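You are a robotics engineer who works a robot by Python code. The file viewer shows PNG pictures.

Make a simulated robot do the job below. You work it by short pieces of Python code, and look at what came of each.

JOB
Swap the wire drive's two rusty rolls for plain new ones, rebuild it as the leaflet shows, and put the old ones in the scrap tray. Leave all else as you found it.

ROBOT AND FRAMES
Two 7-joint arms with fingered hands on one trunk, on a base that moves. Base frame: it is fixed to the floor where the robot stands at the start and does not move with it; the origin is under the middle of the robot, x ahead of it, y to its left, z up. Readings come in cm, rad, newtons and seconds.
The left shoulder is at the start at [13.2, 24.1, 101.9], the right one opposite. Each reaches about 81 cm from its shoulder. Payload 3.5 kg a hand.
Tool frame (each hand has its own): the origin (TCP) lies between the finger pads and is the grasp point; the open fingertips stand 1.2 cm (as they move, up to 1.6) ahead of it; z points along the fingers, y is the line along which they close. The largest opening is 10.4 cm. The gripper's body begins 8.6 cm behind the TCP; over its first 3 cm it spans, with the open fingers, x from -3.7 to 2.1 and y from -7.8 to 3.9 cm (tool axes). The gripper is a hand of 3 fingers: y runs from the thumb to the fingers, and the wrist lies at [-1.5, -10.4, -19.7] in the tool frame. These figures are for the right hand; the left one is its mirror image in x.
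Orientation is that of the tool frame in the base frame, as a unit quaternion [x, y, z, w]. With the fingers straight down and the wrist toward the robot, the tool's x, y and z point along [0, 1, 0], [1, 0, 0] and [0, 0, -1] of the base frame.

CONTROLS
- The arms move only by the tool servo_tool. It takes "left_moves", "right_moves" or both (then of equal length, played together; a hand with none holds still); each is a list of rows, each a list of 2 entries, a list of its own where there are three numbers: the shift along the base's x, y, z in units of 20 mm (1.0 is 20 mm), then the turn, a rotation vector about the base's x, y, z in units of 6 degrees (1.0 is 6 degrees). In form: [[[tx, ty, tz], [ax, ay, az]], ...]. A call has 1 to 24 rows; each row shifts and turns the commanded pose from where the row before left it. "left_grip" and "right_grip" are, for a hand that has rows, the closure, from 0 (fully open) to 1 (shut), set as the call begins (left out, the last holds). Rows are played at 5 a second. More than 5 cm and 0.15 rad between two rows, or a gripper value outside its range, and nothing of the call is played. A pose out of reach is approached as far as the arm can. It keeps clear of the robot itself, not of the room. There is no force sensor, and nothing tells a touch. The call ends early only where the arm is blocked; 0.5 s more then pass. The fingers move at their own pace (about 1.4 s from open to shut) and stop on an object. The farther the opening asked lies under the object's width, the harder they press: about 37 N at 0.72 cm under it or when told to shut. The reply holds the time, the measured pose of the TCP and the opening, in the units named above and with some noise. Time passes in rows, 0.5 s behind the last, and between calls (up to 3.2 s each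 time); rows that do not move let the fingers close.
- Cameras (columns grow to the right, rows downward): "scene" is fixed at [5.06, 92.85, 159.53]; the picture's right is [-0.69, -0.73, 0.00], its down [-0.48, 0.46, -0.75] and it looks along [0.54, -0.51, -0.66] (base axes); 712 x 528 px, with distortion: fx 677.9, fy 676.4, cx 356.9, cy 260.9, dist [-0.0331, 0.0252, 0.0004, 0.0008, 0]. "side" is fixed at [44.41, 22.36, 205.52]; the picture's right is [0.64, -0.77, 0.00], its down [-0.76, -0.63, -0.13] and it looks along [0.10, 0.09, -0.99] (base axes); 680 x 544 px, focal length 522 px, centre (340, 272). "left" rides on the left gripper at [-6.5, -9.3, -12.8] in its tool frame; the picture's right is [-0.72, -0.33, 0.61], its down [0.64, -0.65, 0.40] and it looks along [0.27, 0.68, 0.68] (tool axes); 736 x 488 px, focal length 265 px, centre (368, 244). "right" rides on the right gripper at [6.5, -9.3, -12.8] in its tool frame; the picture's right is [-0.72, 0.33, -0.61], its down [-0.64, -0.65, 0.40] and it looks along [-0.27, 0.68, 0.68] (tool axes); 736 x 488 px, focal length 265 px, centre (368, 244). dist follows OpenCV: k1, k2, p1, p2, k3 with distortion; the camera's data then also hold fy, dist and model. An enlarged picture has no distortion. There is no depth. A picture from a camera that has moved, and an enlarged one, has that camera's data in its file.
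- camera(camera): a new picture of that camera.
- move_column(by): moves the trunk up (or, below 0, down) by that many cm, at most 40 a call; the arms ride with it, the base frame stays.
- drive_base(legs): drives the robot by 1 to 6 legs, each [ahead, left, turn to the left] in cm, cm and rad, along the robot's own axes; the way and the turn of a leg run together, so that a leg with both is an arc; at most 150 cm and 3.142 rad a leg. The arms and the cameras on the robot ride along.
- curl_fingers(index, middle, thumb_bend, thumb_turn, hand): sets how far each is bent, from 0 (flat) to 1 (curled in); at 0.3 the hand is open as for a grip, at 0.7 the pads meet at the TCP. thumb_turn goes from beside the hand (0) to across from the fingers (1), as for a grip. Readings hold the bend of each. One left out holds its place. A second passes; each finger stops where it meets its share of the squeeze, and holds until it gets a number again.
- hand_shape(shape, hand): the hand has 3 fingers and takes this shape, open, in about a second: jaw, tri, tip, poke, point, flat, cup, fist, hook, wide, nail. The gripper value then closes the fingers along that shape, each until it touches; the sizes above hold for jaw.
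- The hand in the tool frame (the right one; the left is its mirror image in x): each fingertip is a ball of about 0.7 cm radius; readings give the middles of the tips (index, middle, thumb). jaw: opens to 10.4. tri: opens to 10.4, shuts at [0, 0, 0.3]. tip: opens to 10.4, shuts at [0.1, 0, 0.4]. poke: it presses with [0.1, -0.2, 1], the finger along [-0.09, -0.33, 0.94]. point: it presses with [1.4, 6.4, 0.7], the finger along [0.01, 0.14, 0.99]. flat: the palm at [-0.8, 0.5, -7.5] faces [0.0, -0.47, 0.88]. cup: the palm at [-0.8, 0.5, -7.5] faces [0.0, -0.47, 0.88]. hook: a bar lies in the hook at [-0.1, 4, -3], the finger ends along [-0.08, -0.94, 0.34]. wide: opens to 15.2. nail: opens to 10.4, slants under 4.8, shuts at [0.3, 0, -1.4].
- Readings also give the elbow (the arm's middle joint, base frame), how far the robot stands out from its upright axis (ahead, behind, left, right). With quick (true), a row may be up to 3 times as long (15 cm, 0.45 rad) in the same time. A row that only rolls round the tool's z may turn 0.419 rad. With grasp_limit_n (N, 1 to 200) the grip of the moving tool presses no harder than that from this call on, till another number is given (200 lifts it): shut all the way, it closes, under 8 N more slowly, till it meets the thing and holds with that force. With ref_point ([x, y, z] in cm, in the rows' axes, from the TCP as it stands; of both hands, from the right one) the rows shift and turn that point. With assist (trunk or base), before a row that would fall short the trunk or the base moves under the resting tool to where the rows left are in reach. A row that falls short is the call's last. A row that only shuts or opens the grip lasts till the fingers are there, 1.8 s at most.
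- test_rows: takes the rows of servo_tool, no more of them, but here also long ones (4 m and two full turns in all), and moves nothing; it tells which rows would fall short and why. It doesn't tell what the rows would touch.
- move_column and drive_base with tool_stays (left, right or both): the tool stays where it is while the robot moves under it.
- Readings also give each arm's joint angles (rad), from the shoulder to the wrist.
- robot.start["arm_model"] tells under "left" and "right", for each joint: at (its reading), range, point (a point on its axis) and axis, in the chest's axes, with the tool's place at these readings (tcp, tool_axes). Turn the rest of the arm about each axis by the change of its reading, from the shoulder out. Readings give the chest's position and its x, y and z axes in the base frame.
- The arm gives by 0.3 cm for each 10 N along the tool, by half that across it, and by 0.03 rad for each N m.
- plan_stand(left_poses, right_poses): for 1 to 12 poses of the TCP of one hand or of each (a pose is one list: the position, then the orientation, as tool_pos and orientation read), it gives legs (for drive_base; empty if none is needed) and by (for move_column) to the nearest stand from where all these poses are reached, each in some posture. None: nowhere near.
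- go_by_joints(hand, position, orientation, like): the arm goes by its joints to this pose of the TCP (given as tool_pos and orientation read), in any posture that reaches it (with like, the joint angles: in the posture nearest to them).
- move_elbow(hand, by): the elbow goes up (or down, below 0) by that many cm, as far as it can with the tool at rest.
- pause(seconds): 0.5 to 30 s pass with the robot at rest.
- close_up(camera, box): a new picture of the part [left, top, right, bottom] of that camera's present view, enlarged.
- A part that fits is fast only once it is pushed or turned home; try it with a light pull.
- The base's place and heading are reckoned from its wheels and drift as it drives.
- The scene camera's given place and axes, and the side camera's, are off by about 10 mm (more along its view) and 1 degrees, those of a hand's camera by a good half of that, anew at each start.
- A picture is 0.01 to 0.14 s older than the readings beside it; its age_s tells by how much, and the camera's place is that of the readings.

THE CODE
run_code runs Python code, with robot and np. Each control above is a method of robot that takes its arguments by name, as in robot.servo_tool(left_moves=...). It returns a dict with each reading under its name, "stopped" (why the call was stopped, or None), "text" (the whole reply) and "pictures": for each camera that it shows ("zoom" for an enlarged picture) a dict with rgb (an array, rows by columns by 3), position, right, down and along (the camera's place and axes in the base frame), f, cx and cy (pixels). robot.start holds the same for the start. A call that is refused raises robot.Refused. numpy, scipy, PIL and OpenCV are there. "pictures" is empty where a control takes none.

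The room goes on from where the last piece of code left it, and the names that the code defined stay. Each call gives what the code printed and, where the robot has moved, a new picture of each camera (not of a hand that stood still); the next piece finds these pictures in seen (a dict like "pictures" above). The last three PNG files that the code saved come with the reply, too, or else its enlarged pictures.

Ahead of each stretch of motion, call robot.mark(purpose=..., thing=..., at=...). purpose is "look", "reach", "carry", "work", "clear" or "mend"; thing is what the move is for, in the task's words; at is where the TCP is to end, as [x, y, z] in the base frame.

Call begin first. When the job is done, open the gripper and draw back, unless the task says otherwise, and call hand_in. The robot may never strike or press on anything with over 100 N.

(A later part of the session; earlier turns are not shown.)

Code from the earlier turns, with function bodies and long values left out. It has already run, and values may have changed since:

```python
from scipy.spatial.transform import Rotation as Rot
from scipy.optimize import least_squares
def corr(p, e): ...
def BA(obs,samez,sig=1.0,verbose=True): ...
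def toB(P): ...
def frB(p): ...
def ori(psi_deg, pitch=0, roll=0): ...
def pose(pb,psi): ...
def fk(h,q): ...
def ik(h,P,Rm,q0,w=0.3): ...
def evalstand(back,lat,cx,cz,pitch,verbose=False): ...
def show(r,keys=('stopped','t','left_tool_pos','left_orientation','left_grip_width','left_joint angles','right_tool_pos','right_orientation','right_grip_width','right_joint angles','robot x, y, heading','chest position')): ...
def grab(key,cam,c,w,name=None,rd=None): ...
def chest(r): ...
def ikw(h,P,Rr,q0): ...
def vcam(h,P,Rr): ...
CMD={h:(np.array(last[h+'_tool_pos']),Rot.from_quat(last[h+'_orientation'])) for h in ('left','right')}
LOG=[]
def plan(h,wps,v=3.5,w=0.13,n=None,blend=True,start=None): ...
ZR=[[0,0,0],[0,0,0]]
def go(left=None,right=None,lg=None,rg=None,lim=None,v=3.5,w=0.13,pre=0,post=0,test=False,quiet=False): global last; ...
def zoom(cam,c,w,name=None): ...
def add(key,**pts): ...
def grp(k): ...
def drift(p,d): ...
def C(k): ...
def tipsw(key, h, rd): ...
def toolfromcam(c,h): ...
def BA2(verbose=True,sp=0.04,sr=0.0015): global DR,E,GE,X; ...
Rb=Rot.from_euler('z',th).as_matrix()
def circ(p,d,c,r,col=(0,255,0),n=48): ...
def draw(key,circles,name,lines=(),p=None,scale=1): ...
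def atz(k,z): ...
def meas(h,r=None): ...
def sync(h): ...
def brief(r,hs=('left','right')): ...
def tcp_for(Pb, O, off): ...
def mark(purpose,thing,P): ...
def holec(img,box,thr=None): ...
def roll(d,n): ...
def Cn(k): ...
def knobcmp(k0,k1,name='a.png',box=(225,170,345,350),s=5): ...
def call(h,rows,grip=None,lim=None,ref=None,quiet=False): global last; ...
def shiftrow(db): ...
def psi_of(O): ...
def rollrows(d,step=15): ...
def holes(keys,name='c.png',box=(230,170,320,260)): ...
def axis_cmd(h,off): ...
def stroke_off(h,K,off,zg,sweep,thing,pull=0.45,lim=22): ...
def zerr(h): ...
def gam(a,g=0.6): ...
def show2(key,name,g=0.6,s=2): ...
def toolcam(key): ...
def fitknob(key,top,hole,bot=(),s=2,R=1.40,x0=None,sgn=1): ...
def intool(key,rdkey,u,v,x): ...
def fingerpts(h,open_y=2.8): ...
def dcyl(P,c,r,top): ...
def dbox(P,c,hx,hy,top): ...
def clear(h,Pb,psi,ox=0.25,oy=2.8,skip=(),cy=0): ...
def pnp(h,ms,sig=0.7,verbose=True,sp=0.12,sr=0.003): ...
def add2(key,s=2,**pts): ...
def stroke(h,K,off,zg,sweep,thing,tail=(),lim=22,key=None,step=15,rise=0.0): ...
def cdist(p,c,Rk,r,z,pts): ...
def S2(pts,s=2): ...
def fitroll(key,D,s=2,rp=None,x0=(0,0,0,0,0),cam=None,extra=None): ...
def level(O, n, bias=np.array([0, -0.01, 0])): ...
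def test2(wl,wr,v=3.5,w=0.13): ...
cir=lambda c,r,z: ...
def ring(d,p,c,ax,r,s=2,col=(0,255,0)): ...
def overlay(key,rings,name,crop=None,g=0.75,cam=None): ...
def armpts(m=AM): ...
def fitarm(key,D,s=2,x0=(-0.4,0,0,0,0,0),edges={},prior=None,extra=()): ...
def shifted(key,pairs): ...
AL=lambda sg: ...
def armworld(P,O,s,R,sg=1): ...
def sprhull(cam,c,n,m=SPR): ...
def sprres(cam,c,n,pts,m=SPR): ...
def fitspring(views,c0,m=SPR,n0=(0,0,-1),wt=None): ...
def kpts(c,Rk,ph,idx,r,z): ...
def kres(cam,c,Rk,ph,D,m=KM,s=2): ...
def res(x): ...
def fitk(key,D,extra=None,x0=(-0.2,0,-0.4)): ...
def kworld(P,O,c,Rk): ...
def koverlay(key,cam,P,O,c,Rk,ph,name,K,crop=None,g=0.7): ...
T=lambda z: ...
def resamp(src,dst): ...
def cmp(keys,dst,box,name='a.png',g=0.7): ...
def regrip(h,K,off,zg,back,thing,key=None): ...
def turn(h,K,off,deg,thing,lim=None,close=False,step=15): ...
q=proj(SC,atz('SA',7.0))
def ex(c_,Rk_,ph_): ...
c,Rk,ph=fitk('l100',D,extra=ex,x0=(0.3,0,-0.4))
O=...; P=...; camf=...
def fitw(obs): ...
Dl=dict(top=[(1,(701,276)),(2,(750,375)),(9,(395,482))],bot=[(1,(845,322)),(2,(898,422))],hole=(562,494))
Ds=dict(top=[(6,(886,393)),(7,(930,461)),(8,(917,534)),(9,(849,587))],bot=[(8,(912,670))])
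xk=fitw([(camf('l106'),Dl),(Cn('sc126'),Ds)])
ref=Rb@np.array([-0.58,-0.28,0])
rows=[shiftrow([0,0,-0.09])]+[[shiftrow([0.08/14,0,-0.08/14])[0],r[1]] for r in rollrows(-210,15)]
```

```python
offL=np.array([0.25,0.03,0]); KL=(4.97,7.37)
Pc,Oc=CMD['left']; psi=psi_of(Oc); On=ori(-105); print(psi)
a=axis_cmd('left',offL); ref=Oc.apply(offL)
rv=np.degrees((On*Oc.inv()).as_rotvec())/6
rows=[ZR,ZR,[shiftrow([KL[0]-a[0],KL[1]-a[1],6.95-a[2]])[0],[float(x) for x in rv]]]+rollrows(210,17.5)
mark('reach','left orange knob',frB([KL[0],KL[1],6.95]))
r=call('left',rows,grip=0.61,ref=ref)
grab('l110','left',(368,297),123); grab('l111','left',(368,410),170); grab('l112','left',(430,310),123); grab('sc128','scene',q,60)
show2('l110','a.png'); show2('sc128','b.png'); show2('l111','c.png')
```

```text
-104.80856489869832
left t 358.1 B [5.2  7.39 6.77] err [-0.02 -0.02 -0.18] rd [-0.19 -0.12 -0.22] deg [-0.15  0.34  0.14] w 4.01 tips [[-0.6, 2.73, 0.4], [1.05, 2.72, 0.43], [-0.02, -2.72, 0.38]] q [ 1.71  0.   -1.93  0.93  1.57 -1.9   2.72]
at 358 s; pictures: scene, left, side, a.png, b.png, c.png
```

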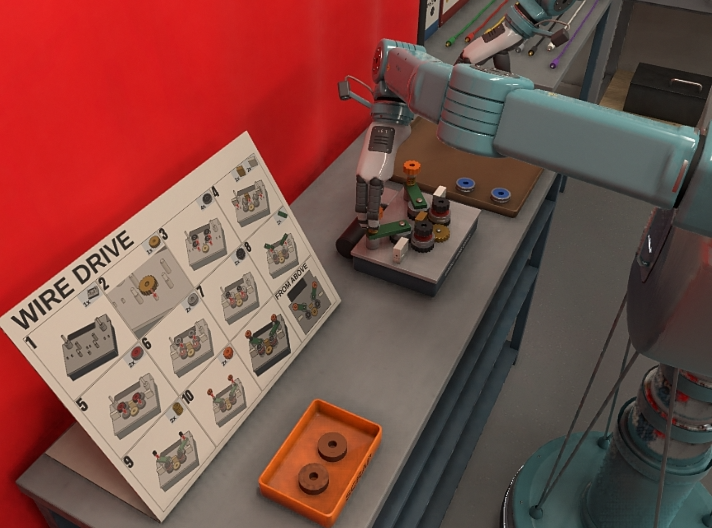

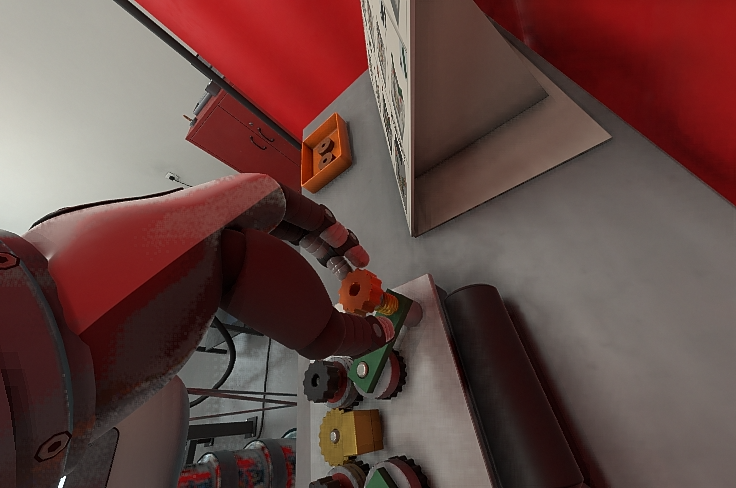

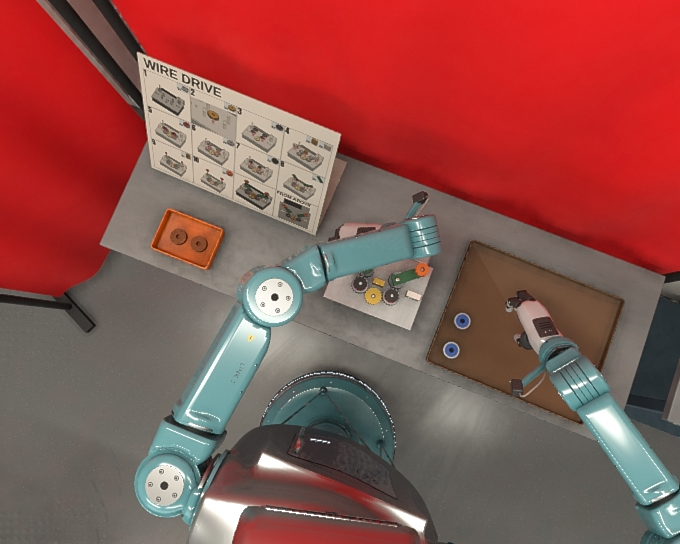

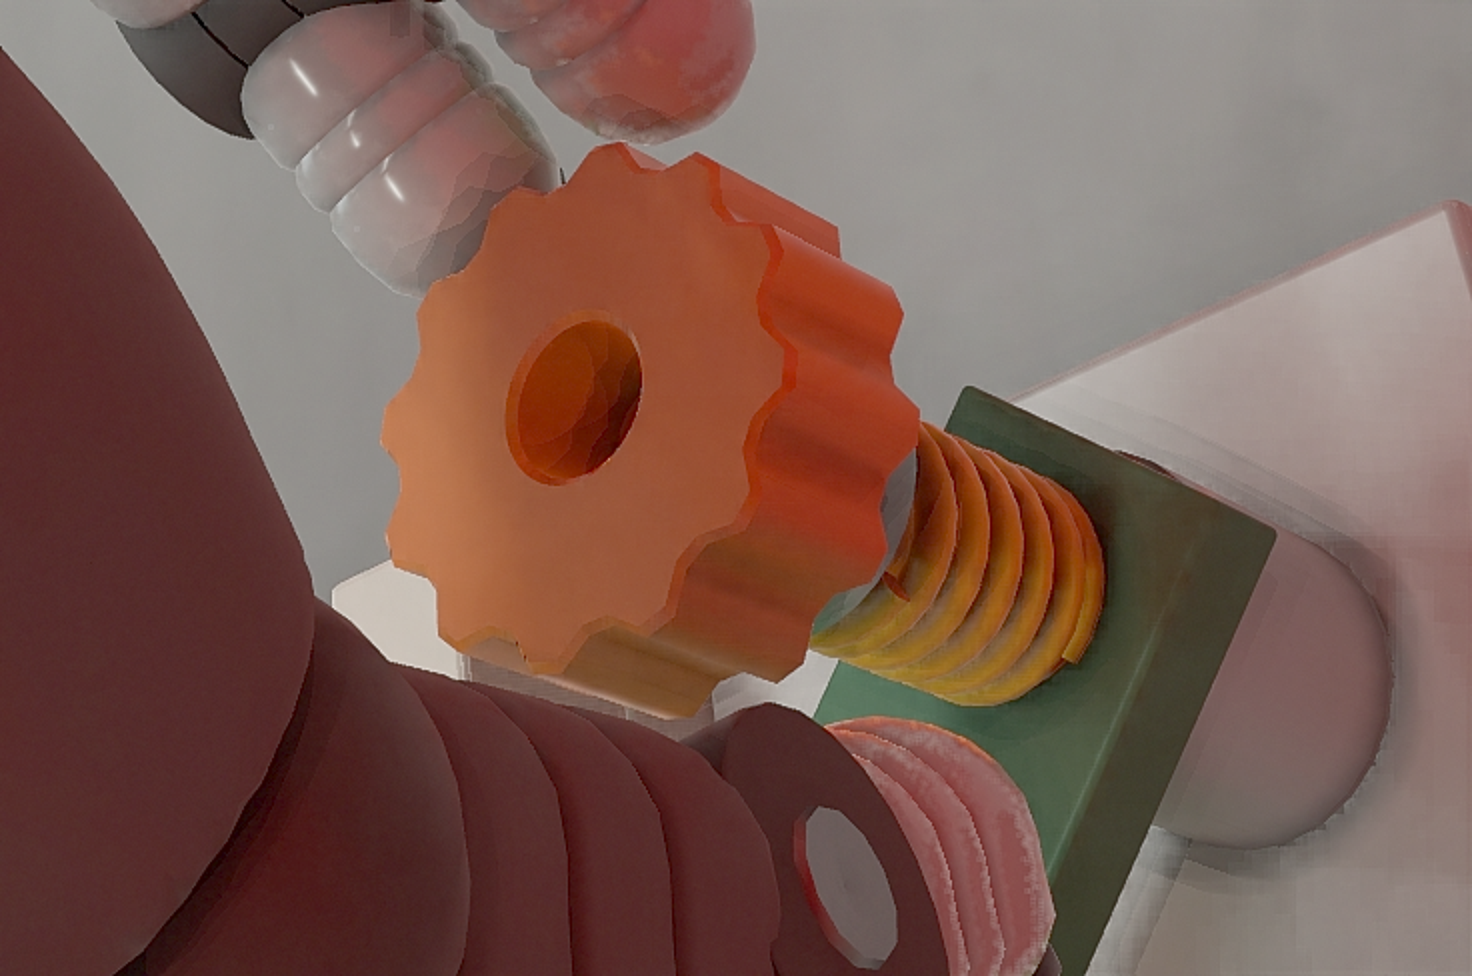

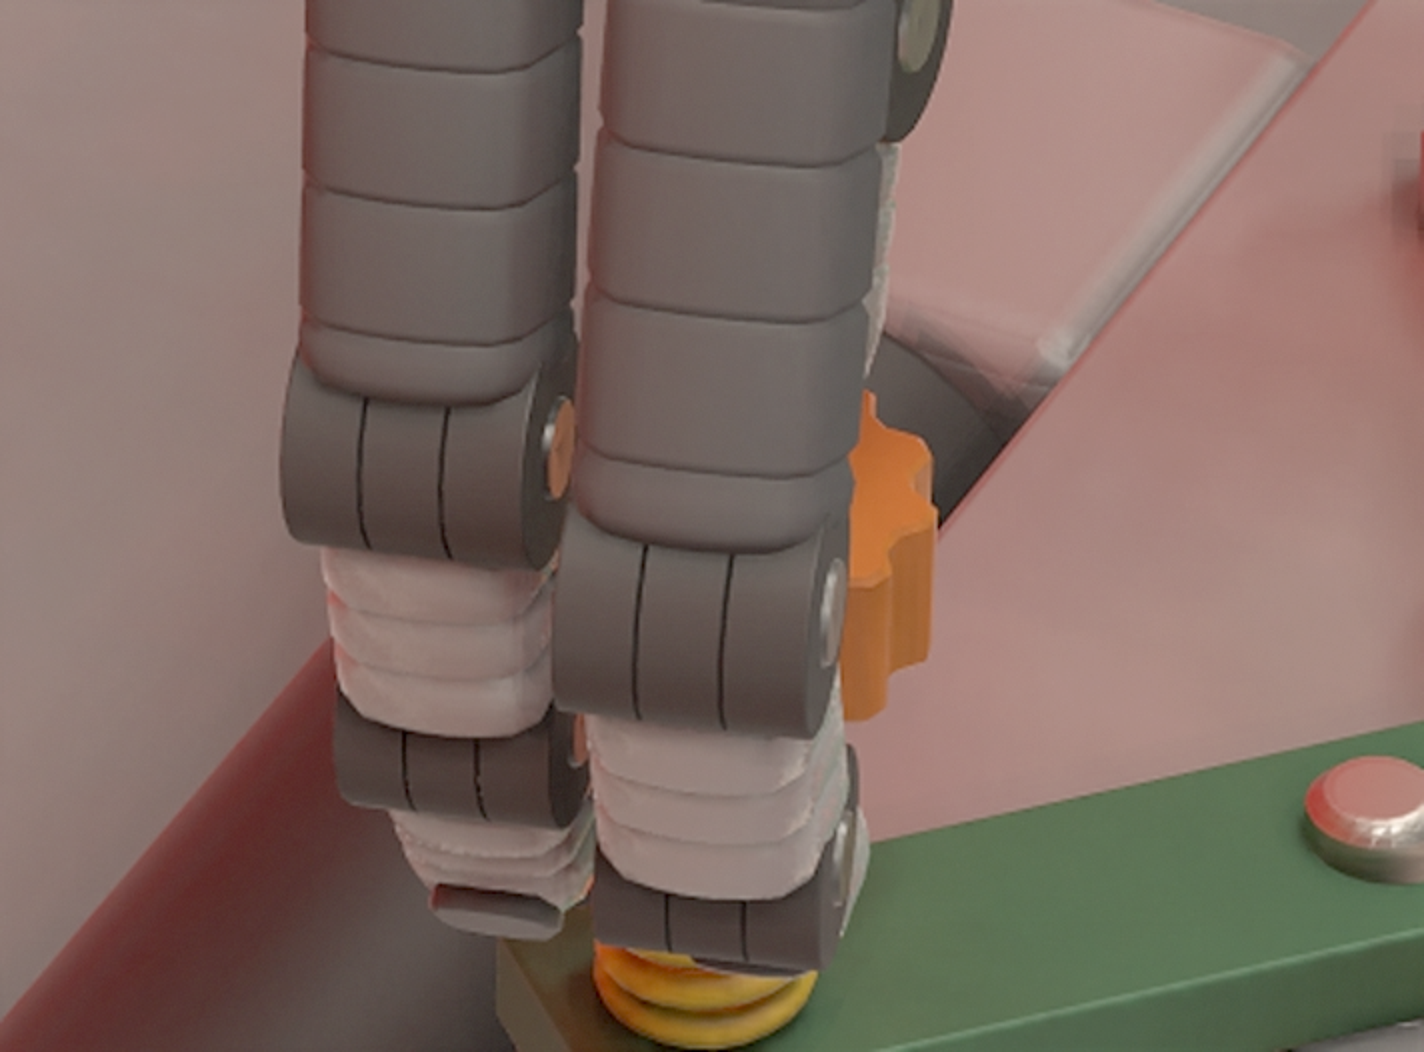

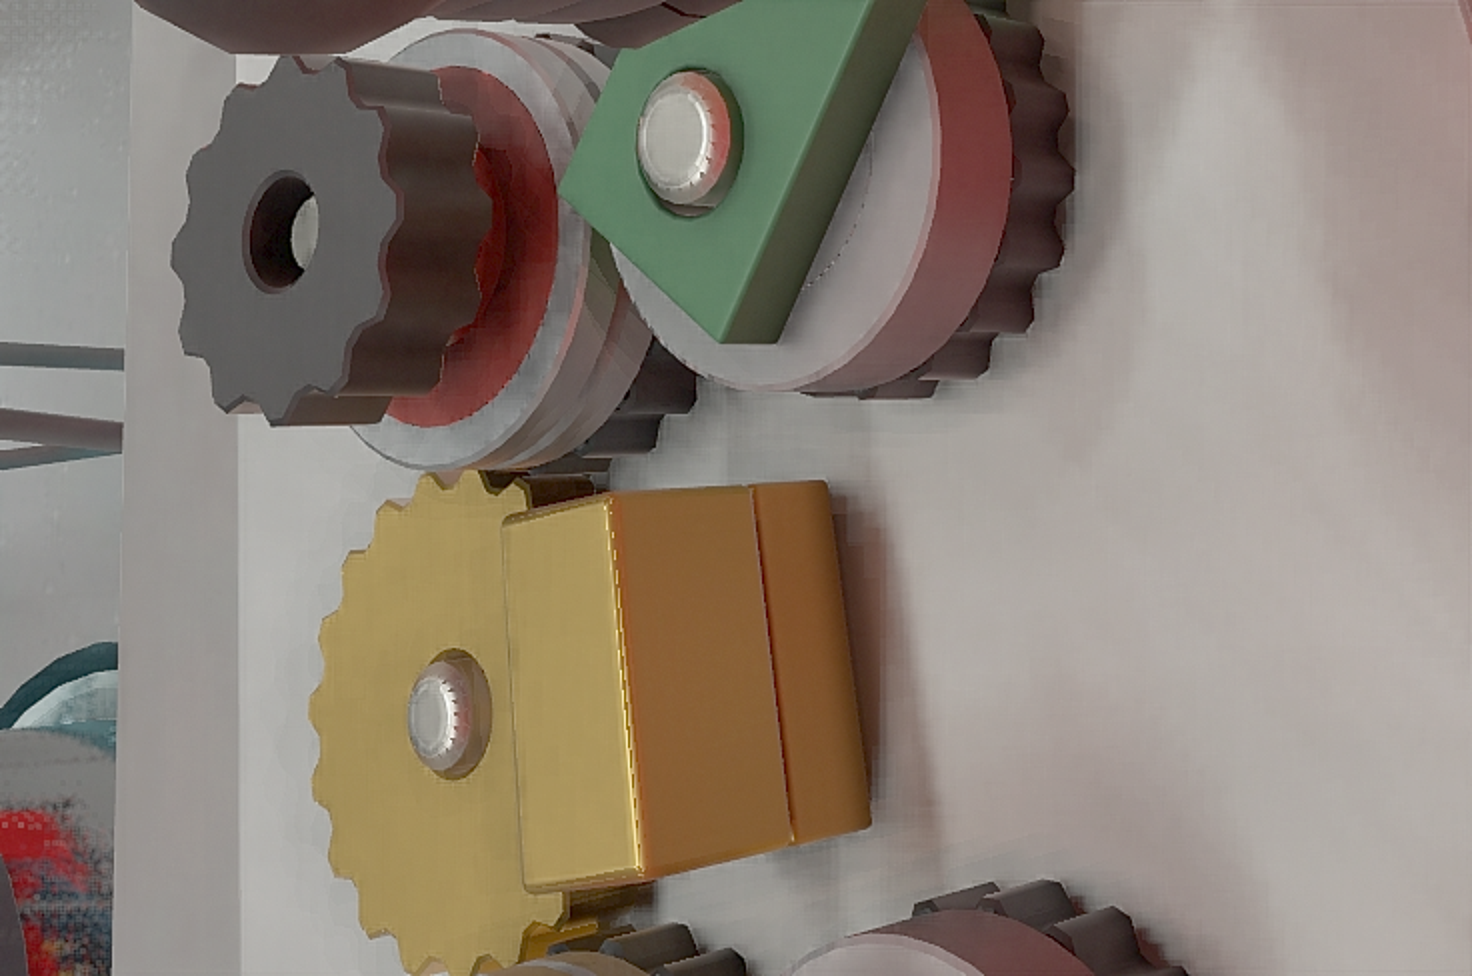

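```python
P,O,camf=pnp('left',[('l111','PA',(672,136),2),('l111','BA',(281,231),2),('l111','G',(431,714),2),('l110','C_bl',(1452,203),2)])
Dl=dict(top=[(0,(606,146)),(1,(697,166)),(2,(766,241)),(3,(783,367)),(4,(742,511)),(5,(653,622)),(6,(538,659)),(7,(448,630)),(8,(388,553)),(9,(385,420)),(10,(426,295)),(11,(508,197))],
        bot=[(2,(898,299)),(3,(918,427)),(4,(880,566)),(5,(792,673))],hole=(573,398))
Ds=dict(top=[(7,(923,443)),(8,(926,517)),(9,(871,578))],bot=[(8,(925,655)),(9,(870,716))])
xk=fitw([(camf('l110'),Dl),(Cn('sc128'),Ds)])
print('knob in tool',O.inv().apply(frB(xk[:3])-P).round(2))
```

```text
pnp [5.27 7.3  6.85] shift [ 0.07 -0.09  0.08] [-0.18  0.12 -0.13] sd [0.02 0.01 0.02] res [ 0.8 -0.4 -2.4 -0.3  1.2 -0.   0.3  0.6] vs cmd [ 0.05 -0.11 -0.1 ] [-0.33  0.46  0.  ]
top [4.96 7.41 7.34] phase 286.5 rms 1.9
knob in tool [ 0.27  0.19 -0.49]
at 358 s; pictures: none, as the robot has not moved
```

```python
ref=CMD['left'][1].apply(offL)
mark('work','left orange knob',frB([4.92,7.38,6.95]))
r=call('left',[shiftrow([0,0.07,0.04]),ZR]+rollrows(-210,15),grip=1.0,lim=14,ref=ref)
grab('l113','left',(368,297),123)
KL=(4.97,7.43)
if not r['stopped']:
    r=stroke('left',KL,offL,6.92,-210,'left orange knob',lim=14,key='l114')
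    grab('l115','left',(368,297),123)
show2('l113','a.png'); show2('l114','b.png'); show2('l115','c.png')
```

```text
left t 362.5 B [4.59 7.55 6.89] err [-0.15  0.01 -0.1 ] rd [-0.11 -0.12 -0.13] deg [-0.7  -0.37 -0.23] w 1.88 tips [[-0.71, 1.41, 0.39], [1.1, 1.64, 0.35], [-0.09, -1.72, 0.32]] q [ 1.6   0.52 -1.68  1.14  2.22 -1.22 -1.38]
left t 371.8 B [4.71 7.48 6.86] err [-0.02 -0.05 -0.06] rd [-0.14 -0.02 -0.21] deg [-0.88 -0.32  0.26] w 1.75 tips [[-0.79, 1.52, 0.4], [1.05, 1.56, 0.41], [-0.23, -1.79, 0.28]] q [ 1.58  0.52 -1.64  1.13  2.19 -1.23 -1.37]
at 372 s; pictures: scene, left, side, a.png, b.png, c.png
```

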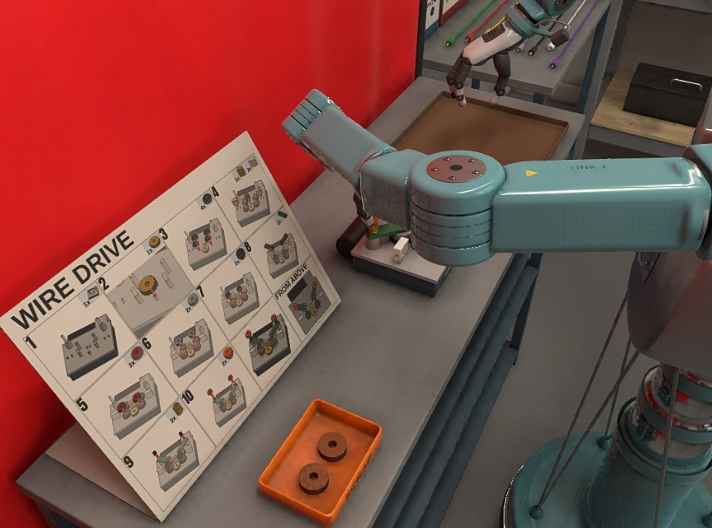

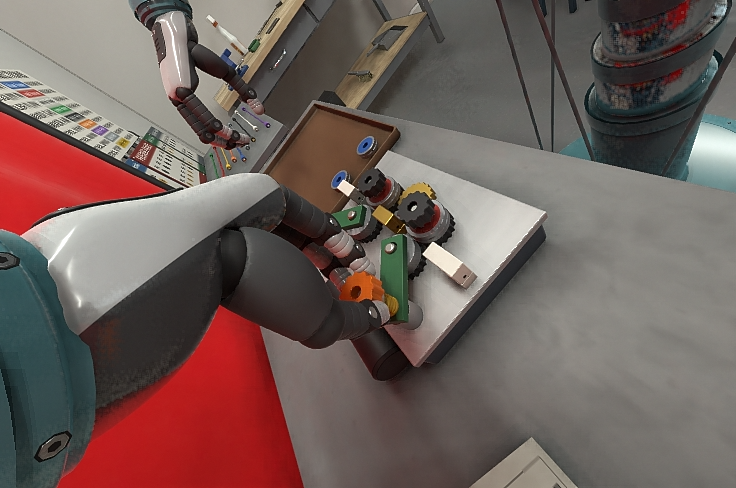

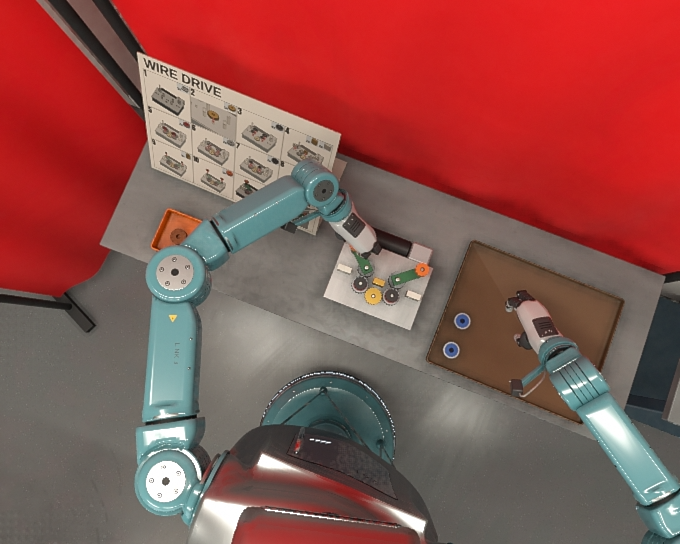

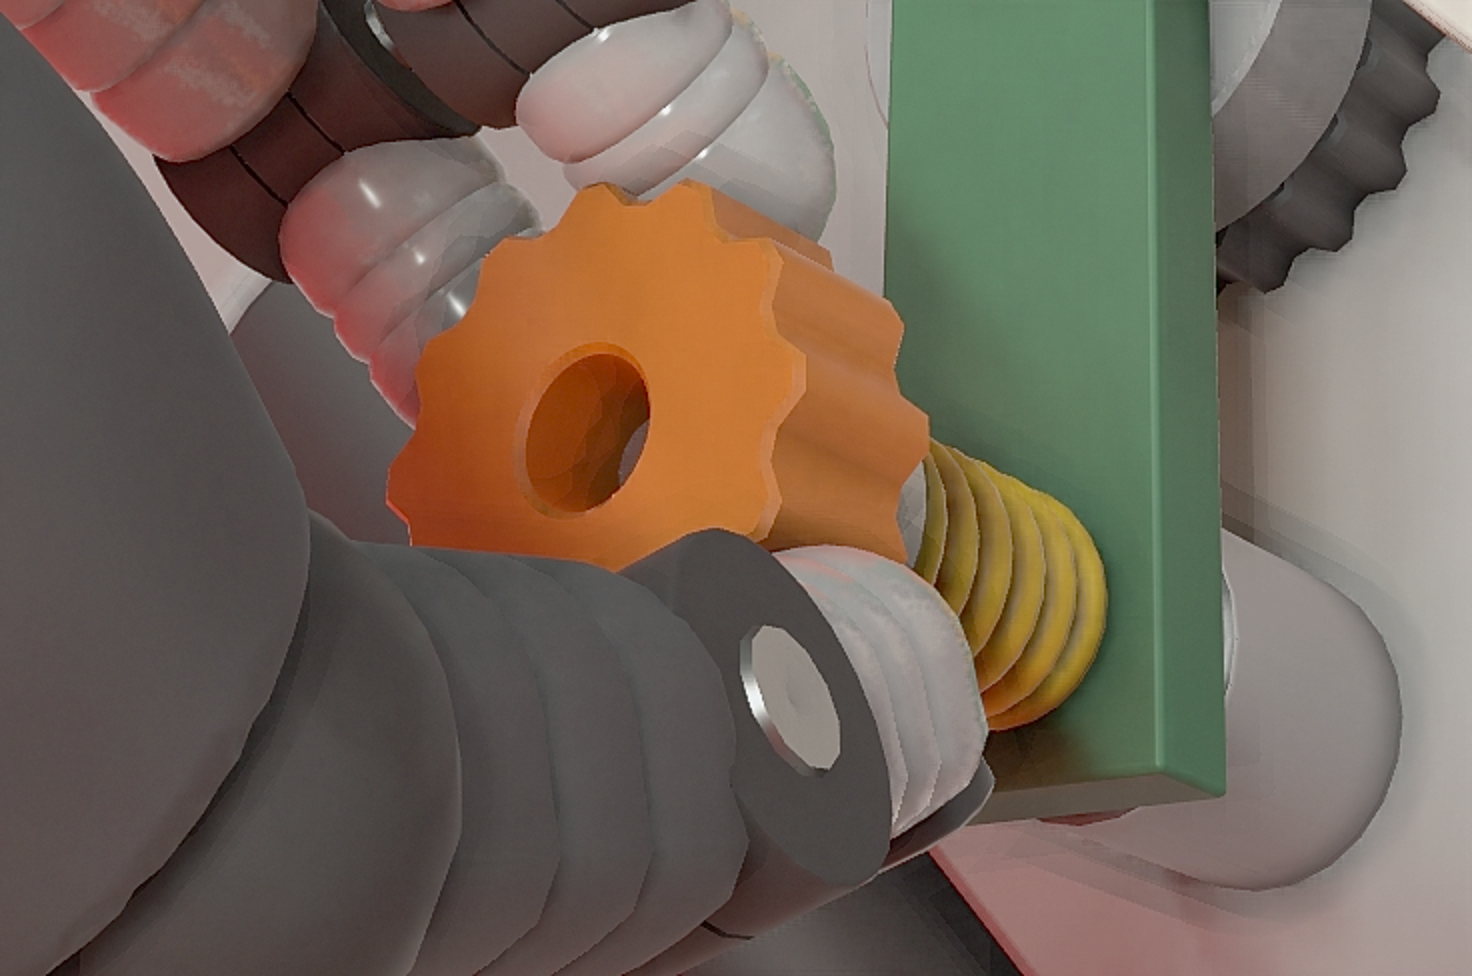

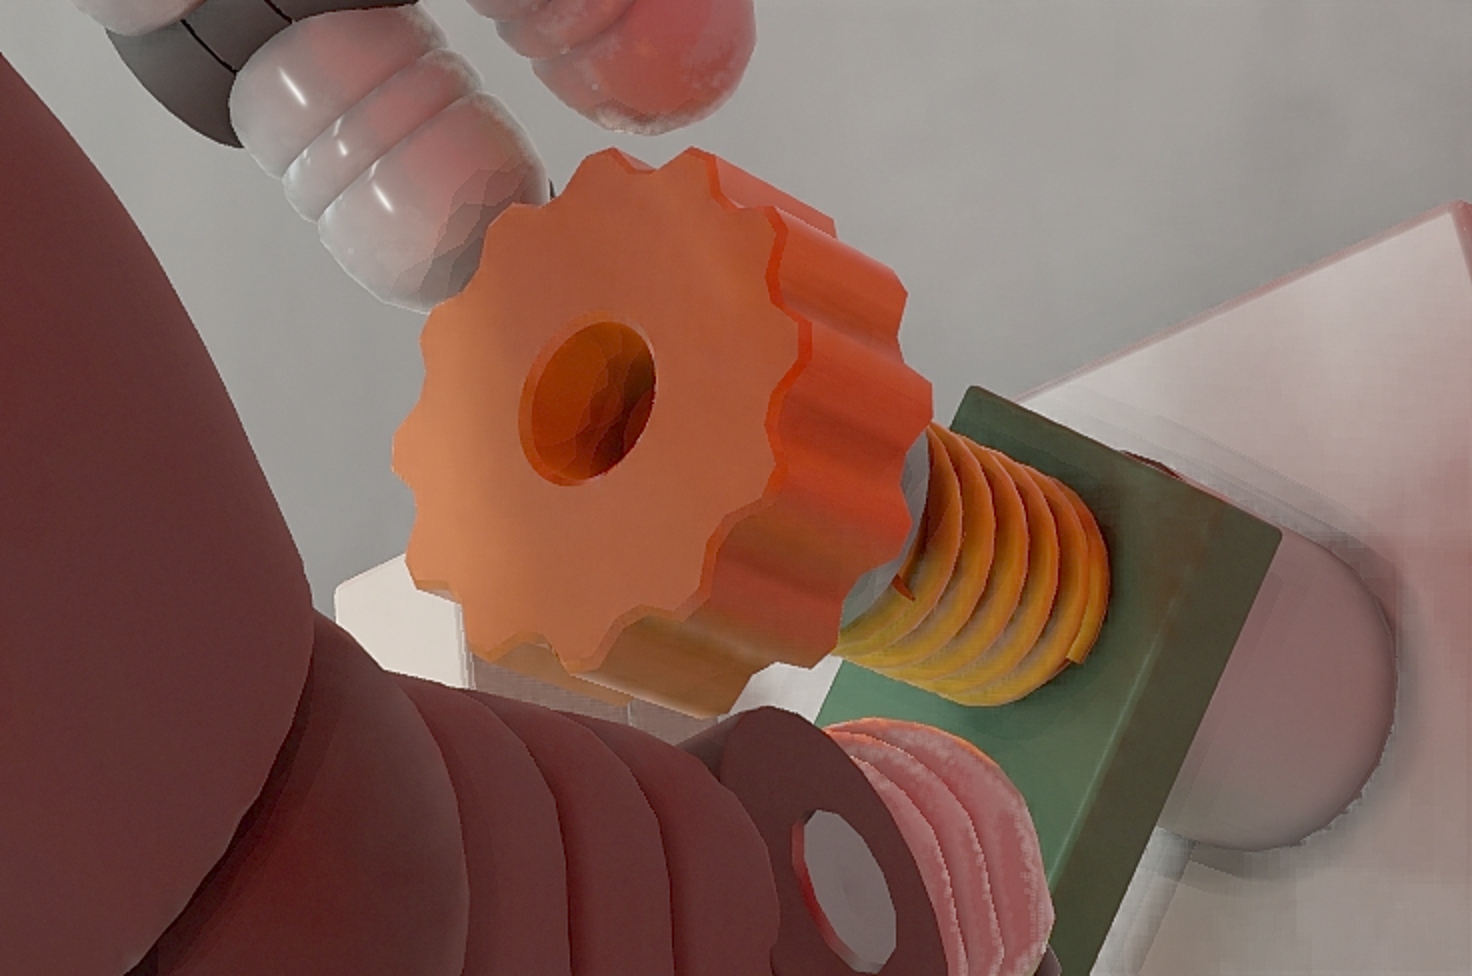

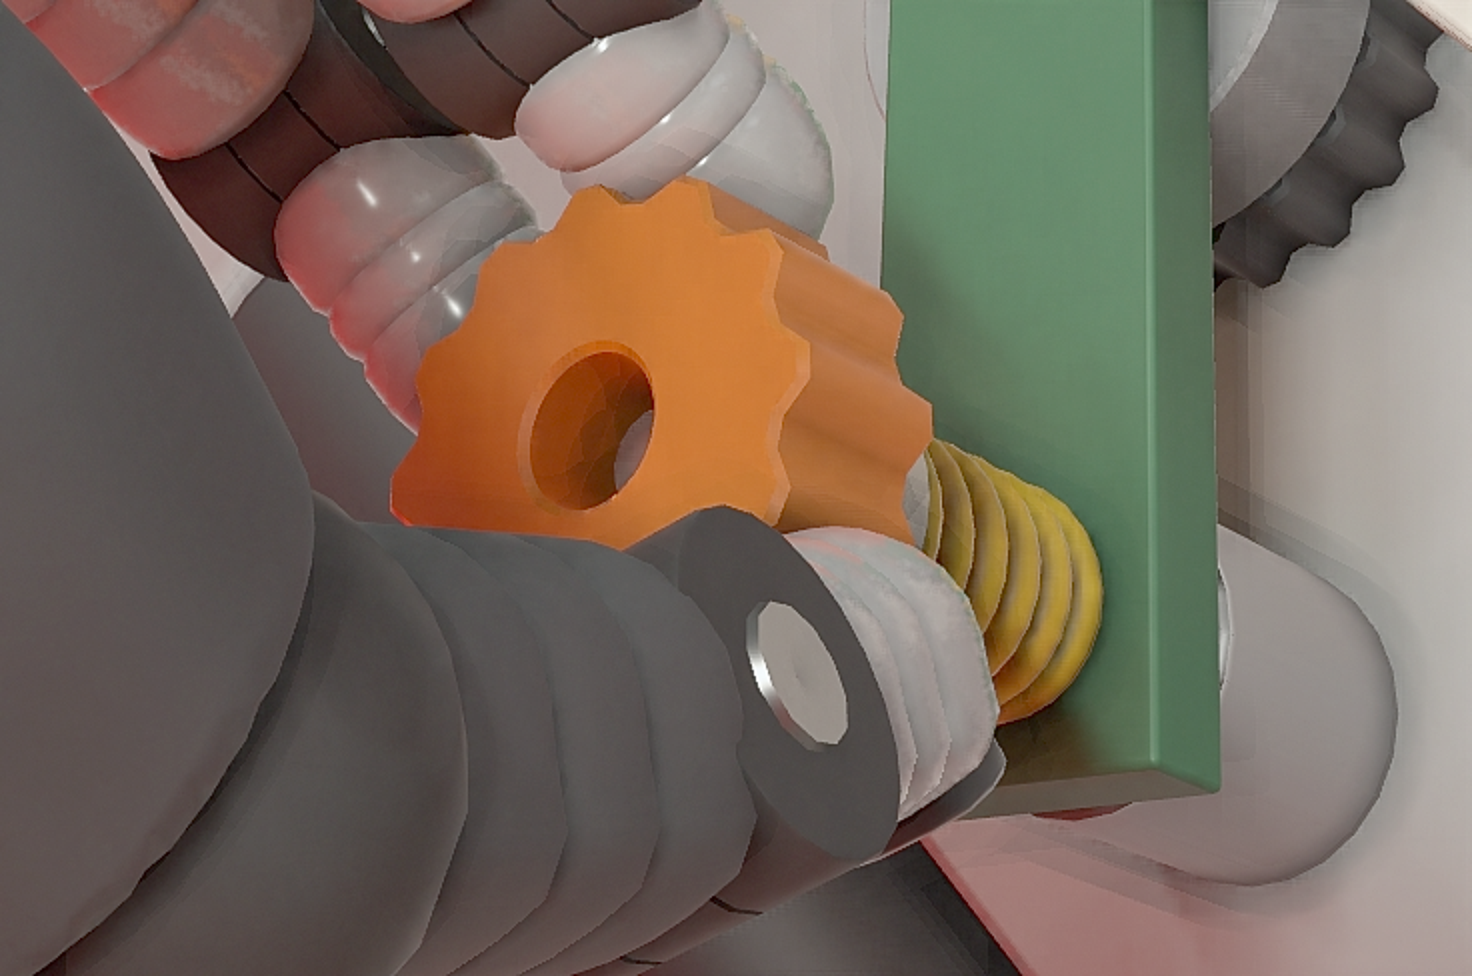

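```python
r=stroke('left',KL,offL,6.85,-210,'left orange knob',lim=14,key='l116')
grab('l117','left',(368,297),123)
if not r['stopped']:
    r=regrip('left',KL,offL,6.78,210,'left orange knob',key='l118')
    grab('l119','left',(368,410),170); grab('sc129','scene',q,60)
    show2('l118','a.png'); show2('l119','b.png'); show2('sc129','c.png')
```

```text
left t 380.7 B [4.71 7.48 6.71] err [-0.03 -0.05 -0.14] rd [-0.18 -0.04 -0.26] deg [-0.54  0.05 -0.13] w 1.74 tips [[-0.66, 1.56, 0.53], [1.09, 1.58, 0.31], [-0.14, -1.88, 0.33]] q [ 1.58  0.51 -1.64  1.12  2.19 -1.25 -1.37]
at 385 s; pictures: scene, left, side, a.png, b.png, c.png
```

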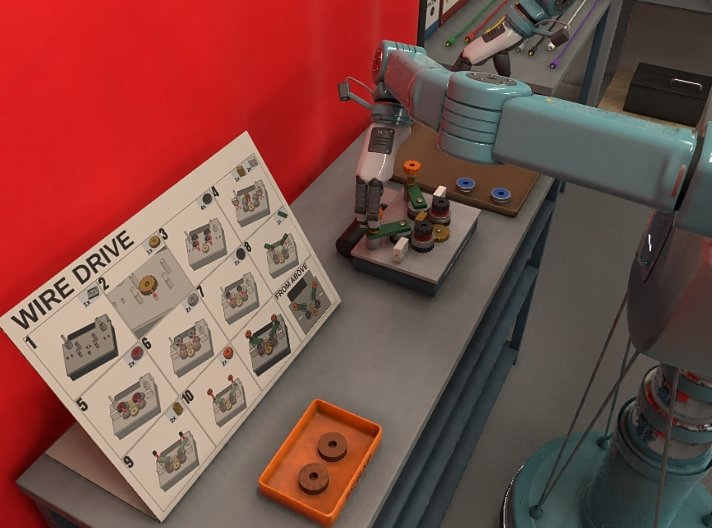

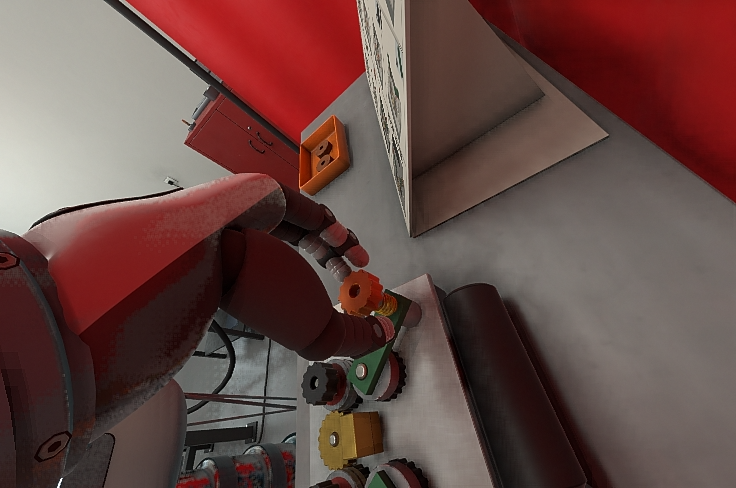

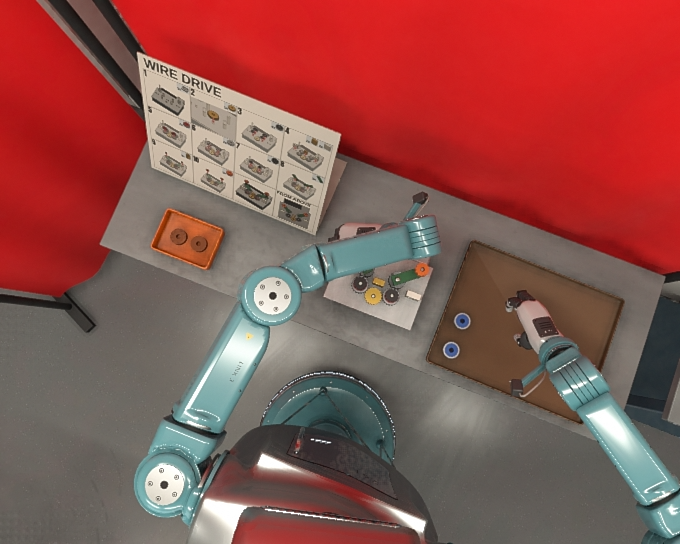

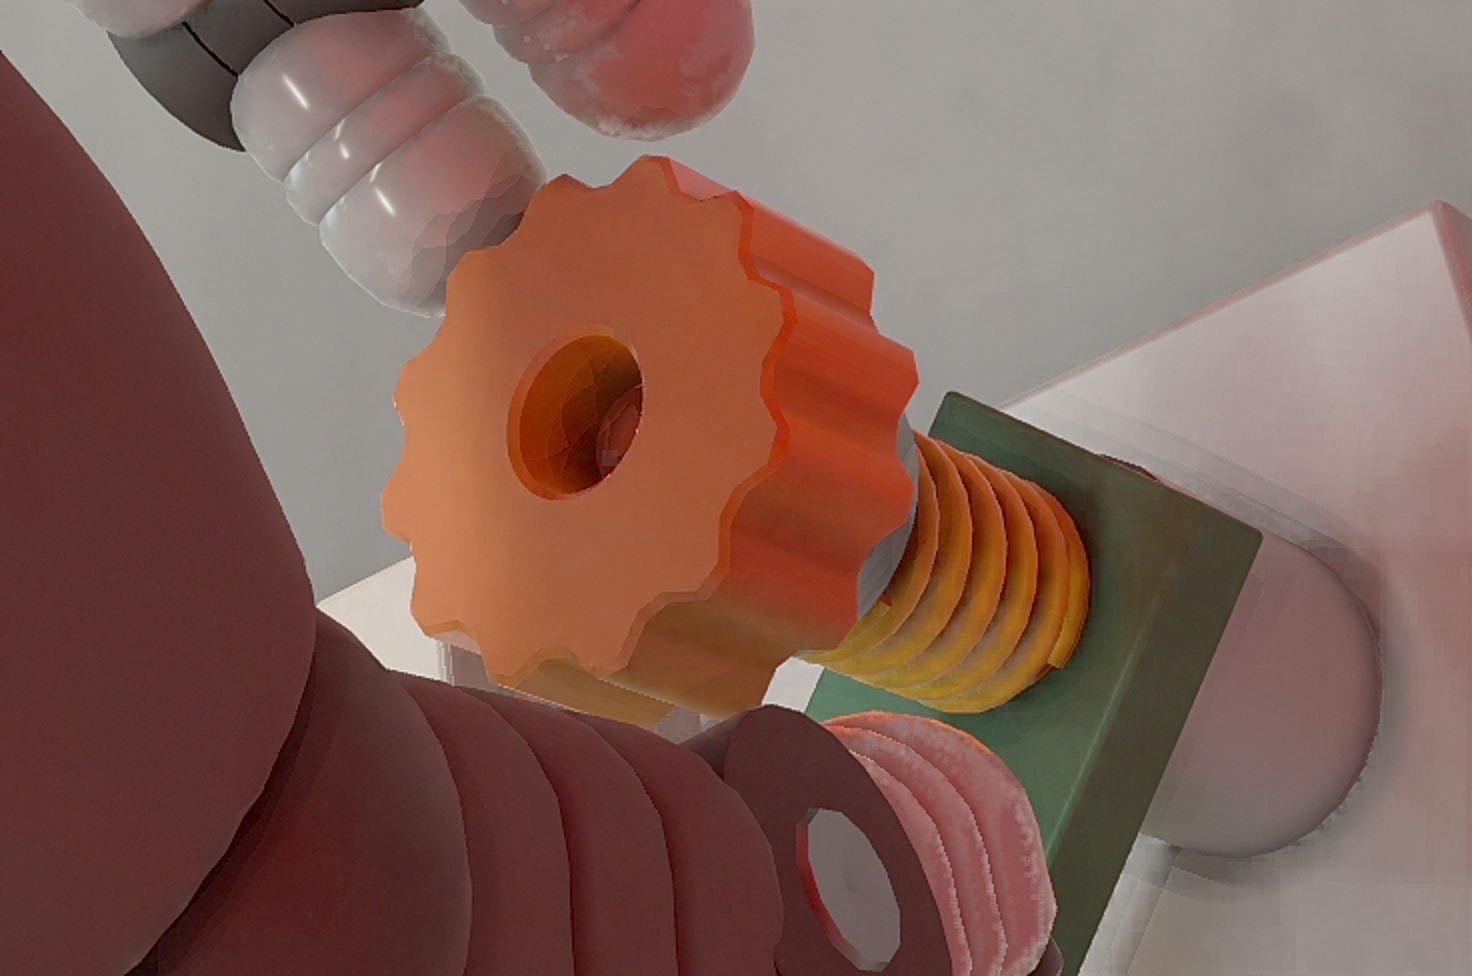

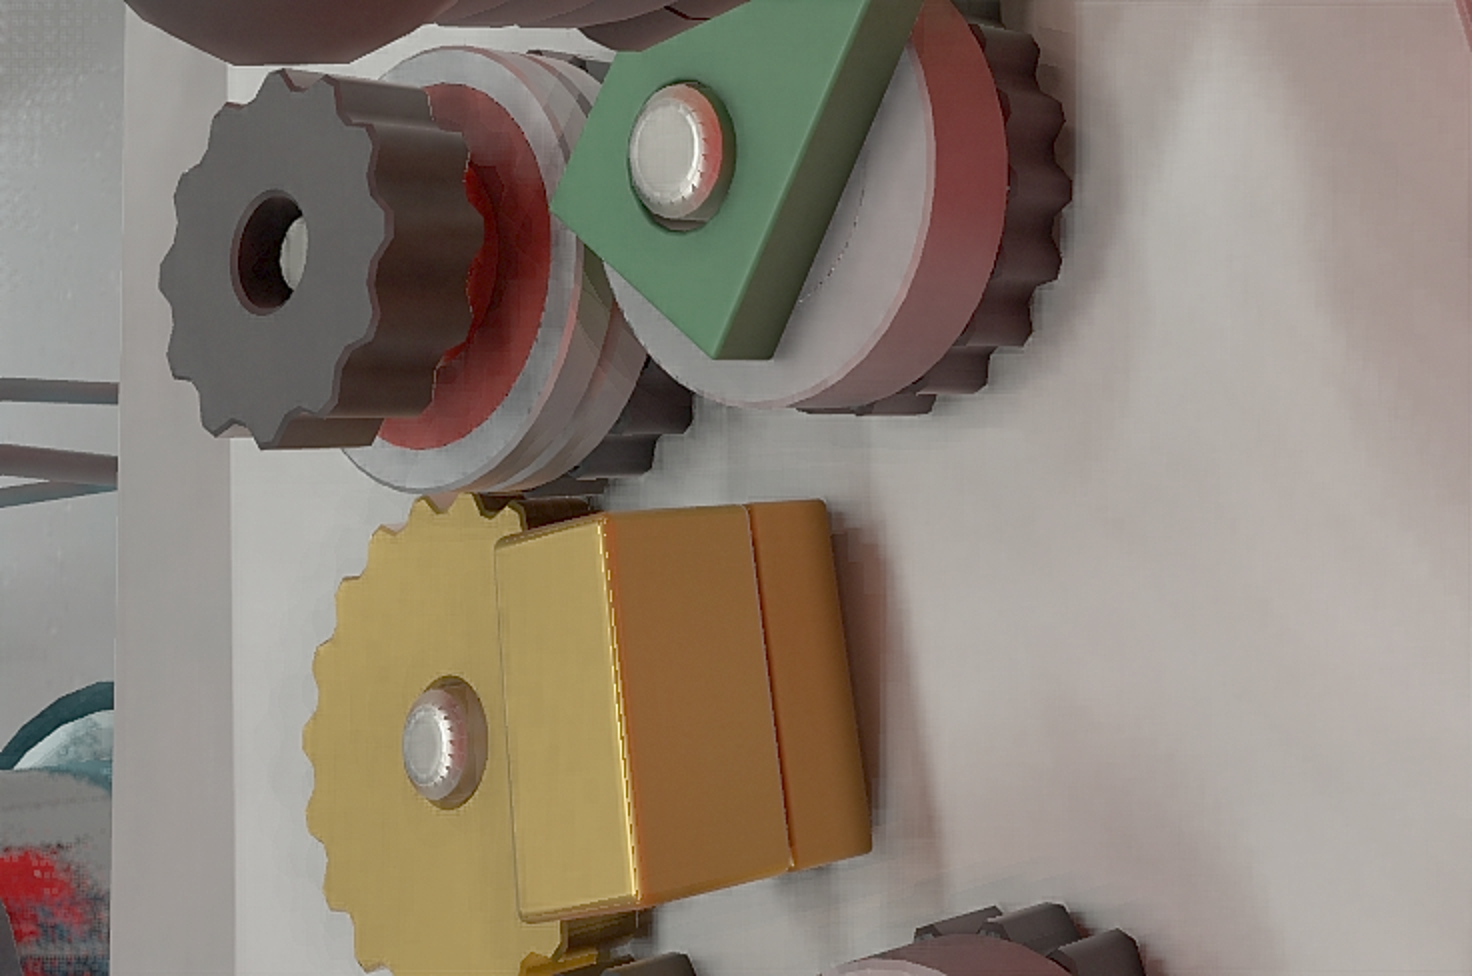

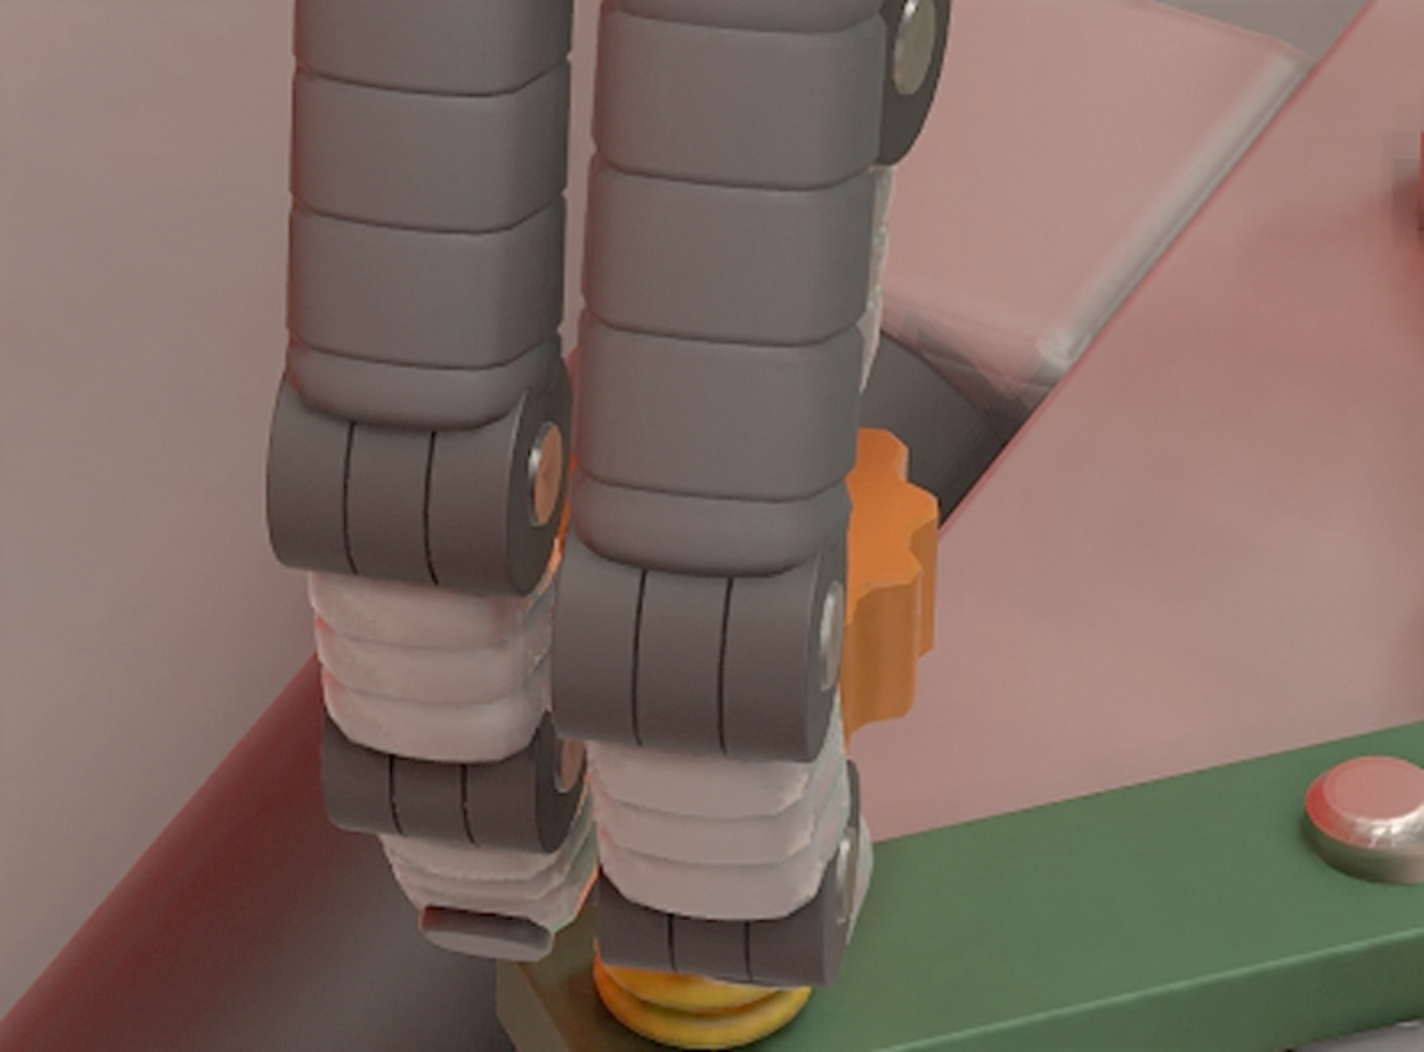

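```python
P,O,camf=pnp('left',[('l119','PA',(663,149),2),('l119','BA',(268,251),2),('l119','G',(426,741),2),('l118','C_bl',(1438,203),2)])
Dl=dict(top=[(0,(649,159)),(1,(731,203)),(2,(781,306)),(3,(772,445)),(4,(709,580)),(5,(607,666)),(6,(499,673)),(7,(419,617)),(8,(384,513)),(9,(401,381)),(10,(459,262)),(11,(553,183))],
        bot=[(1,(864,263)),(2,(915,365)),(3,(908,502)),(4,(847,630))],hole=(575,412))
Ds=dict(top=[(6,(898,439)),(7,(933,506)),(8,(909,574))],bot=[(7,(932,645)),(8,(907,712))])
# match the scene's tooth numbering to the hand camera's
for k in range(-1,2):
    Ds2={n:[(i+k,u) for i,u in v] for n,v in Ds.items()}
    xk=fitw([(camf('l118'),Dl),(Cn('sc129'),Ds2)])
cmp(['sc5','sc128','sc129'],'sc129',(280,150,500,500),'a.png')
```

```text
pnp [5.27 7.39 6.65] shift [ 0.23 -0.11 -0.09] [-0.33  0.22 -0.75] sd [0.02 0.01 0.02] res [ 0.7  0.2 -2.1 -0.5  0.5 -0.6  0.8  0.7] vs cmd [ 0.05 -0.07 -0.13] [-0.35  0.61 -0.57]
top [4.72 7.61 6.82] phase 301.2 rms 7.61
top [4.94 7.43 7.12] phase 299.9 rms 1.94
top [5.06 7.27 7.34] phase 297.0 rms 10.33
at 385 s; pictures: a.png
```

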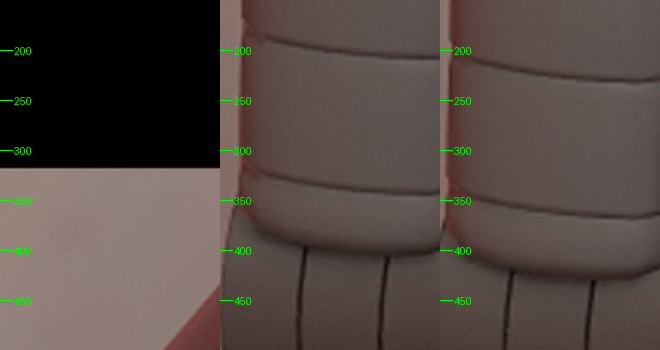

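```python
cmp(['sc5','sc128','sc129'],'sc129',(560,330,1000,1050),'a.png')
```

```text
at 385 s; pictures: a.png
```

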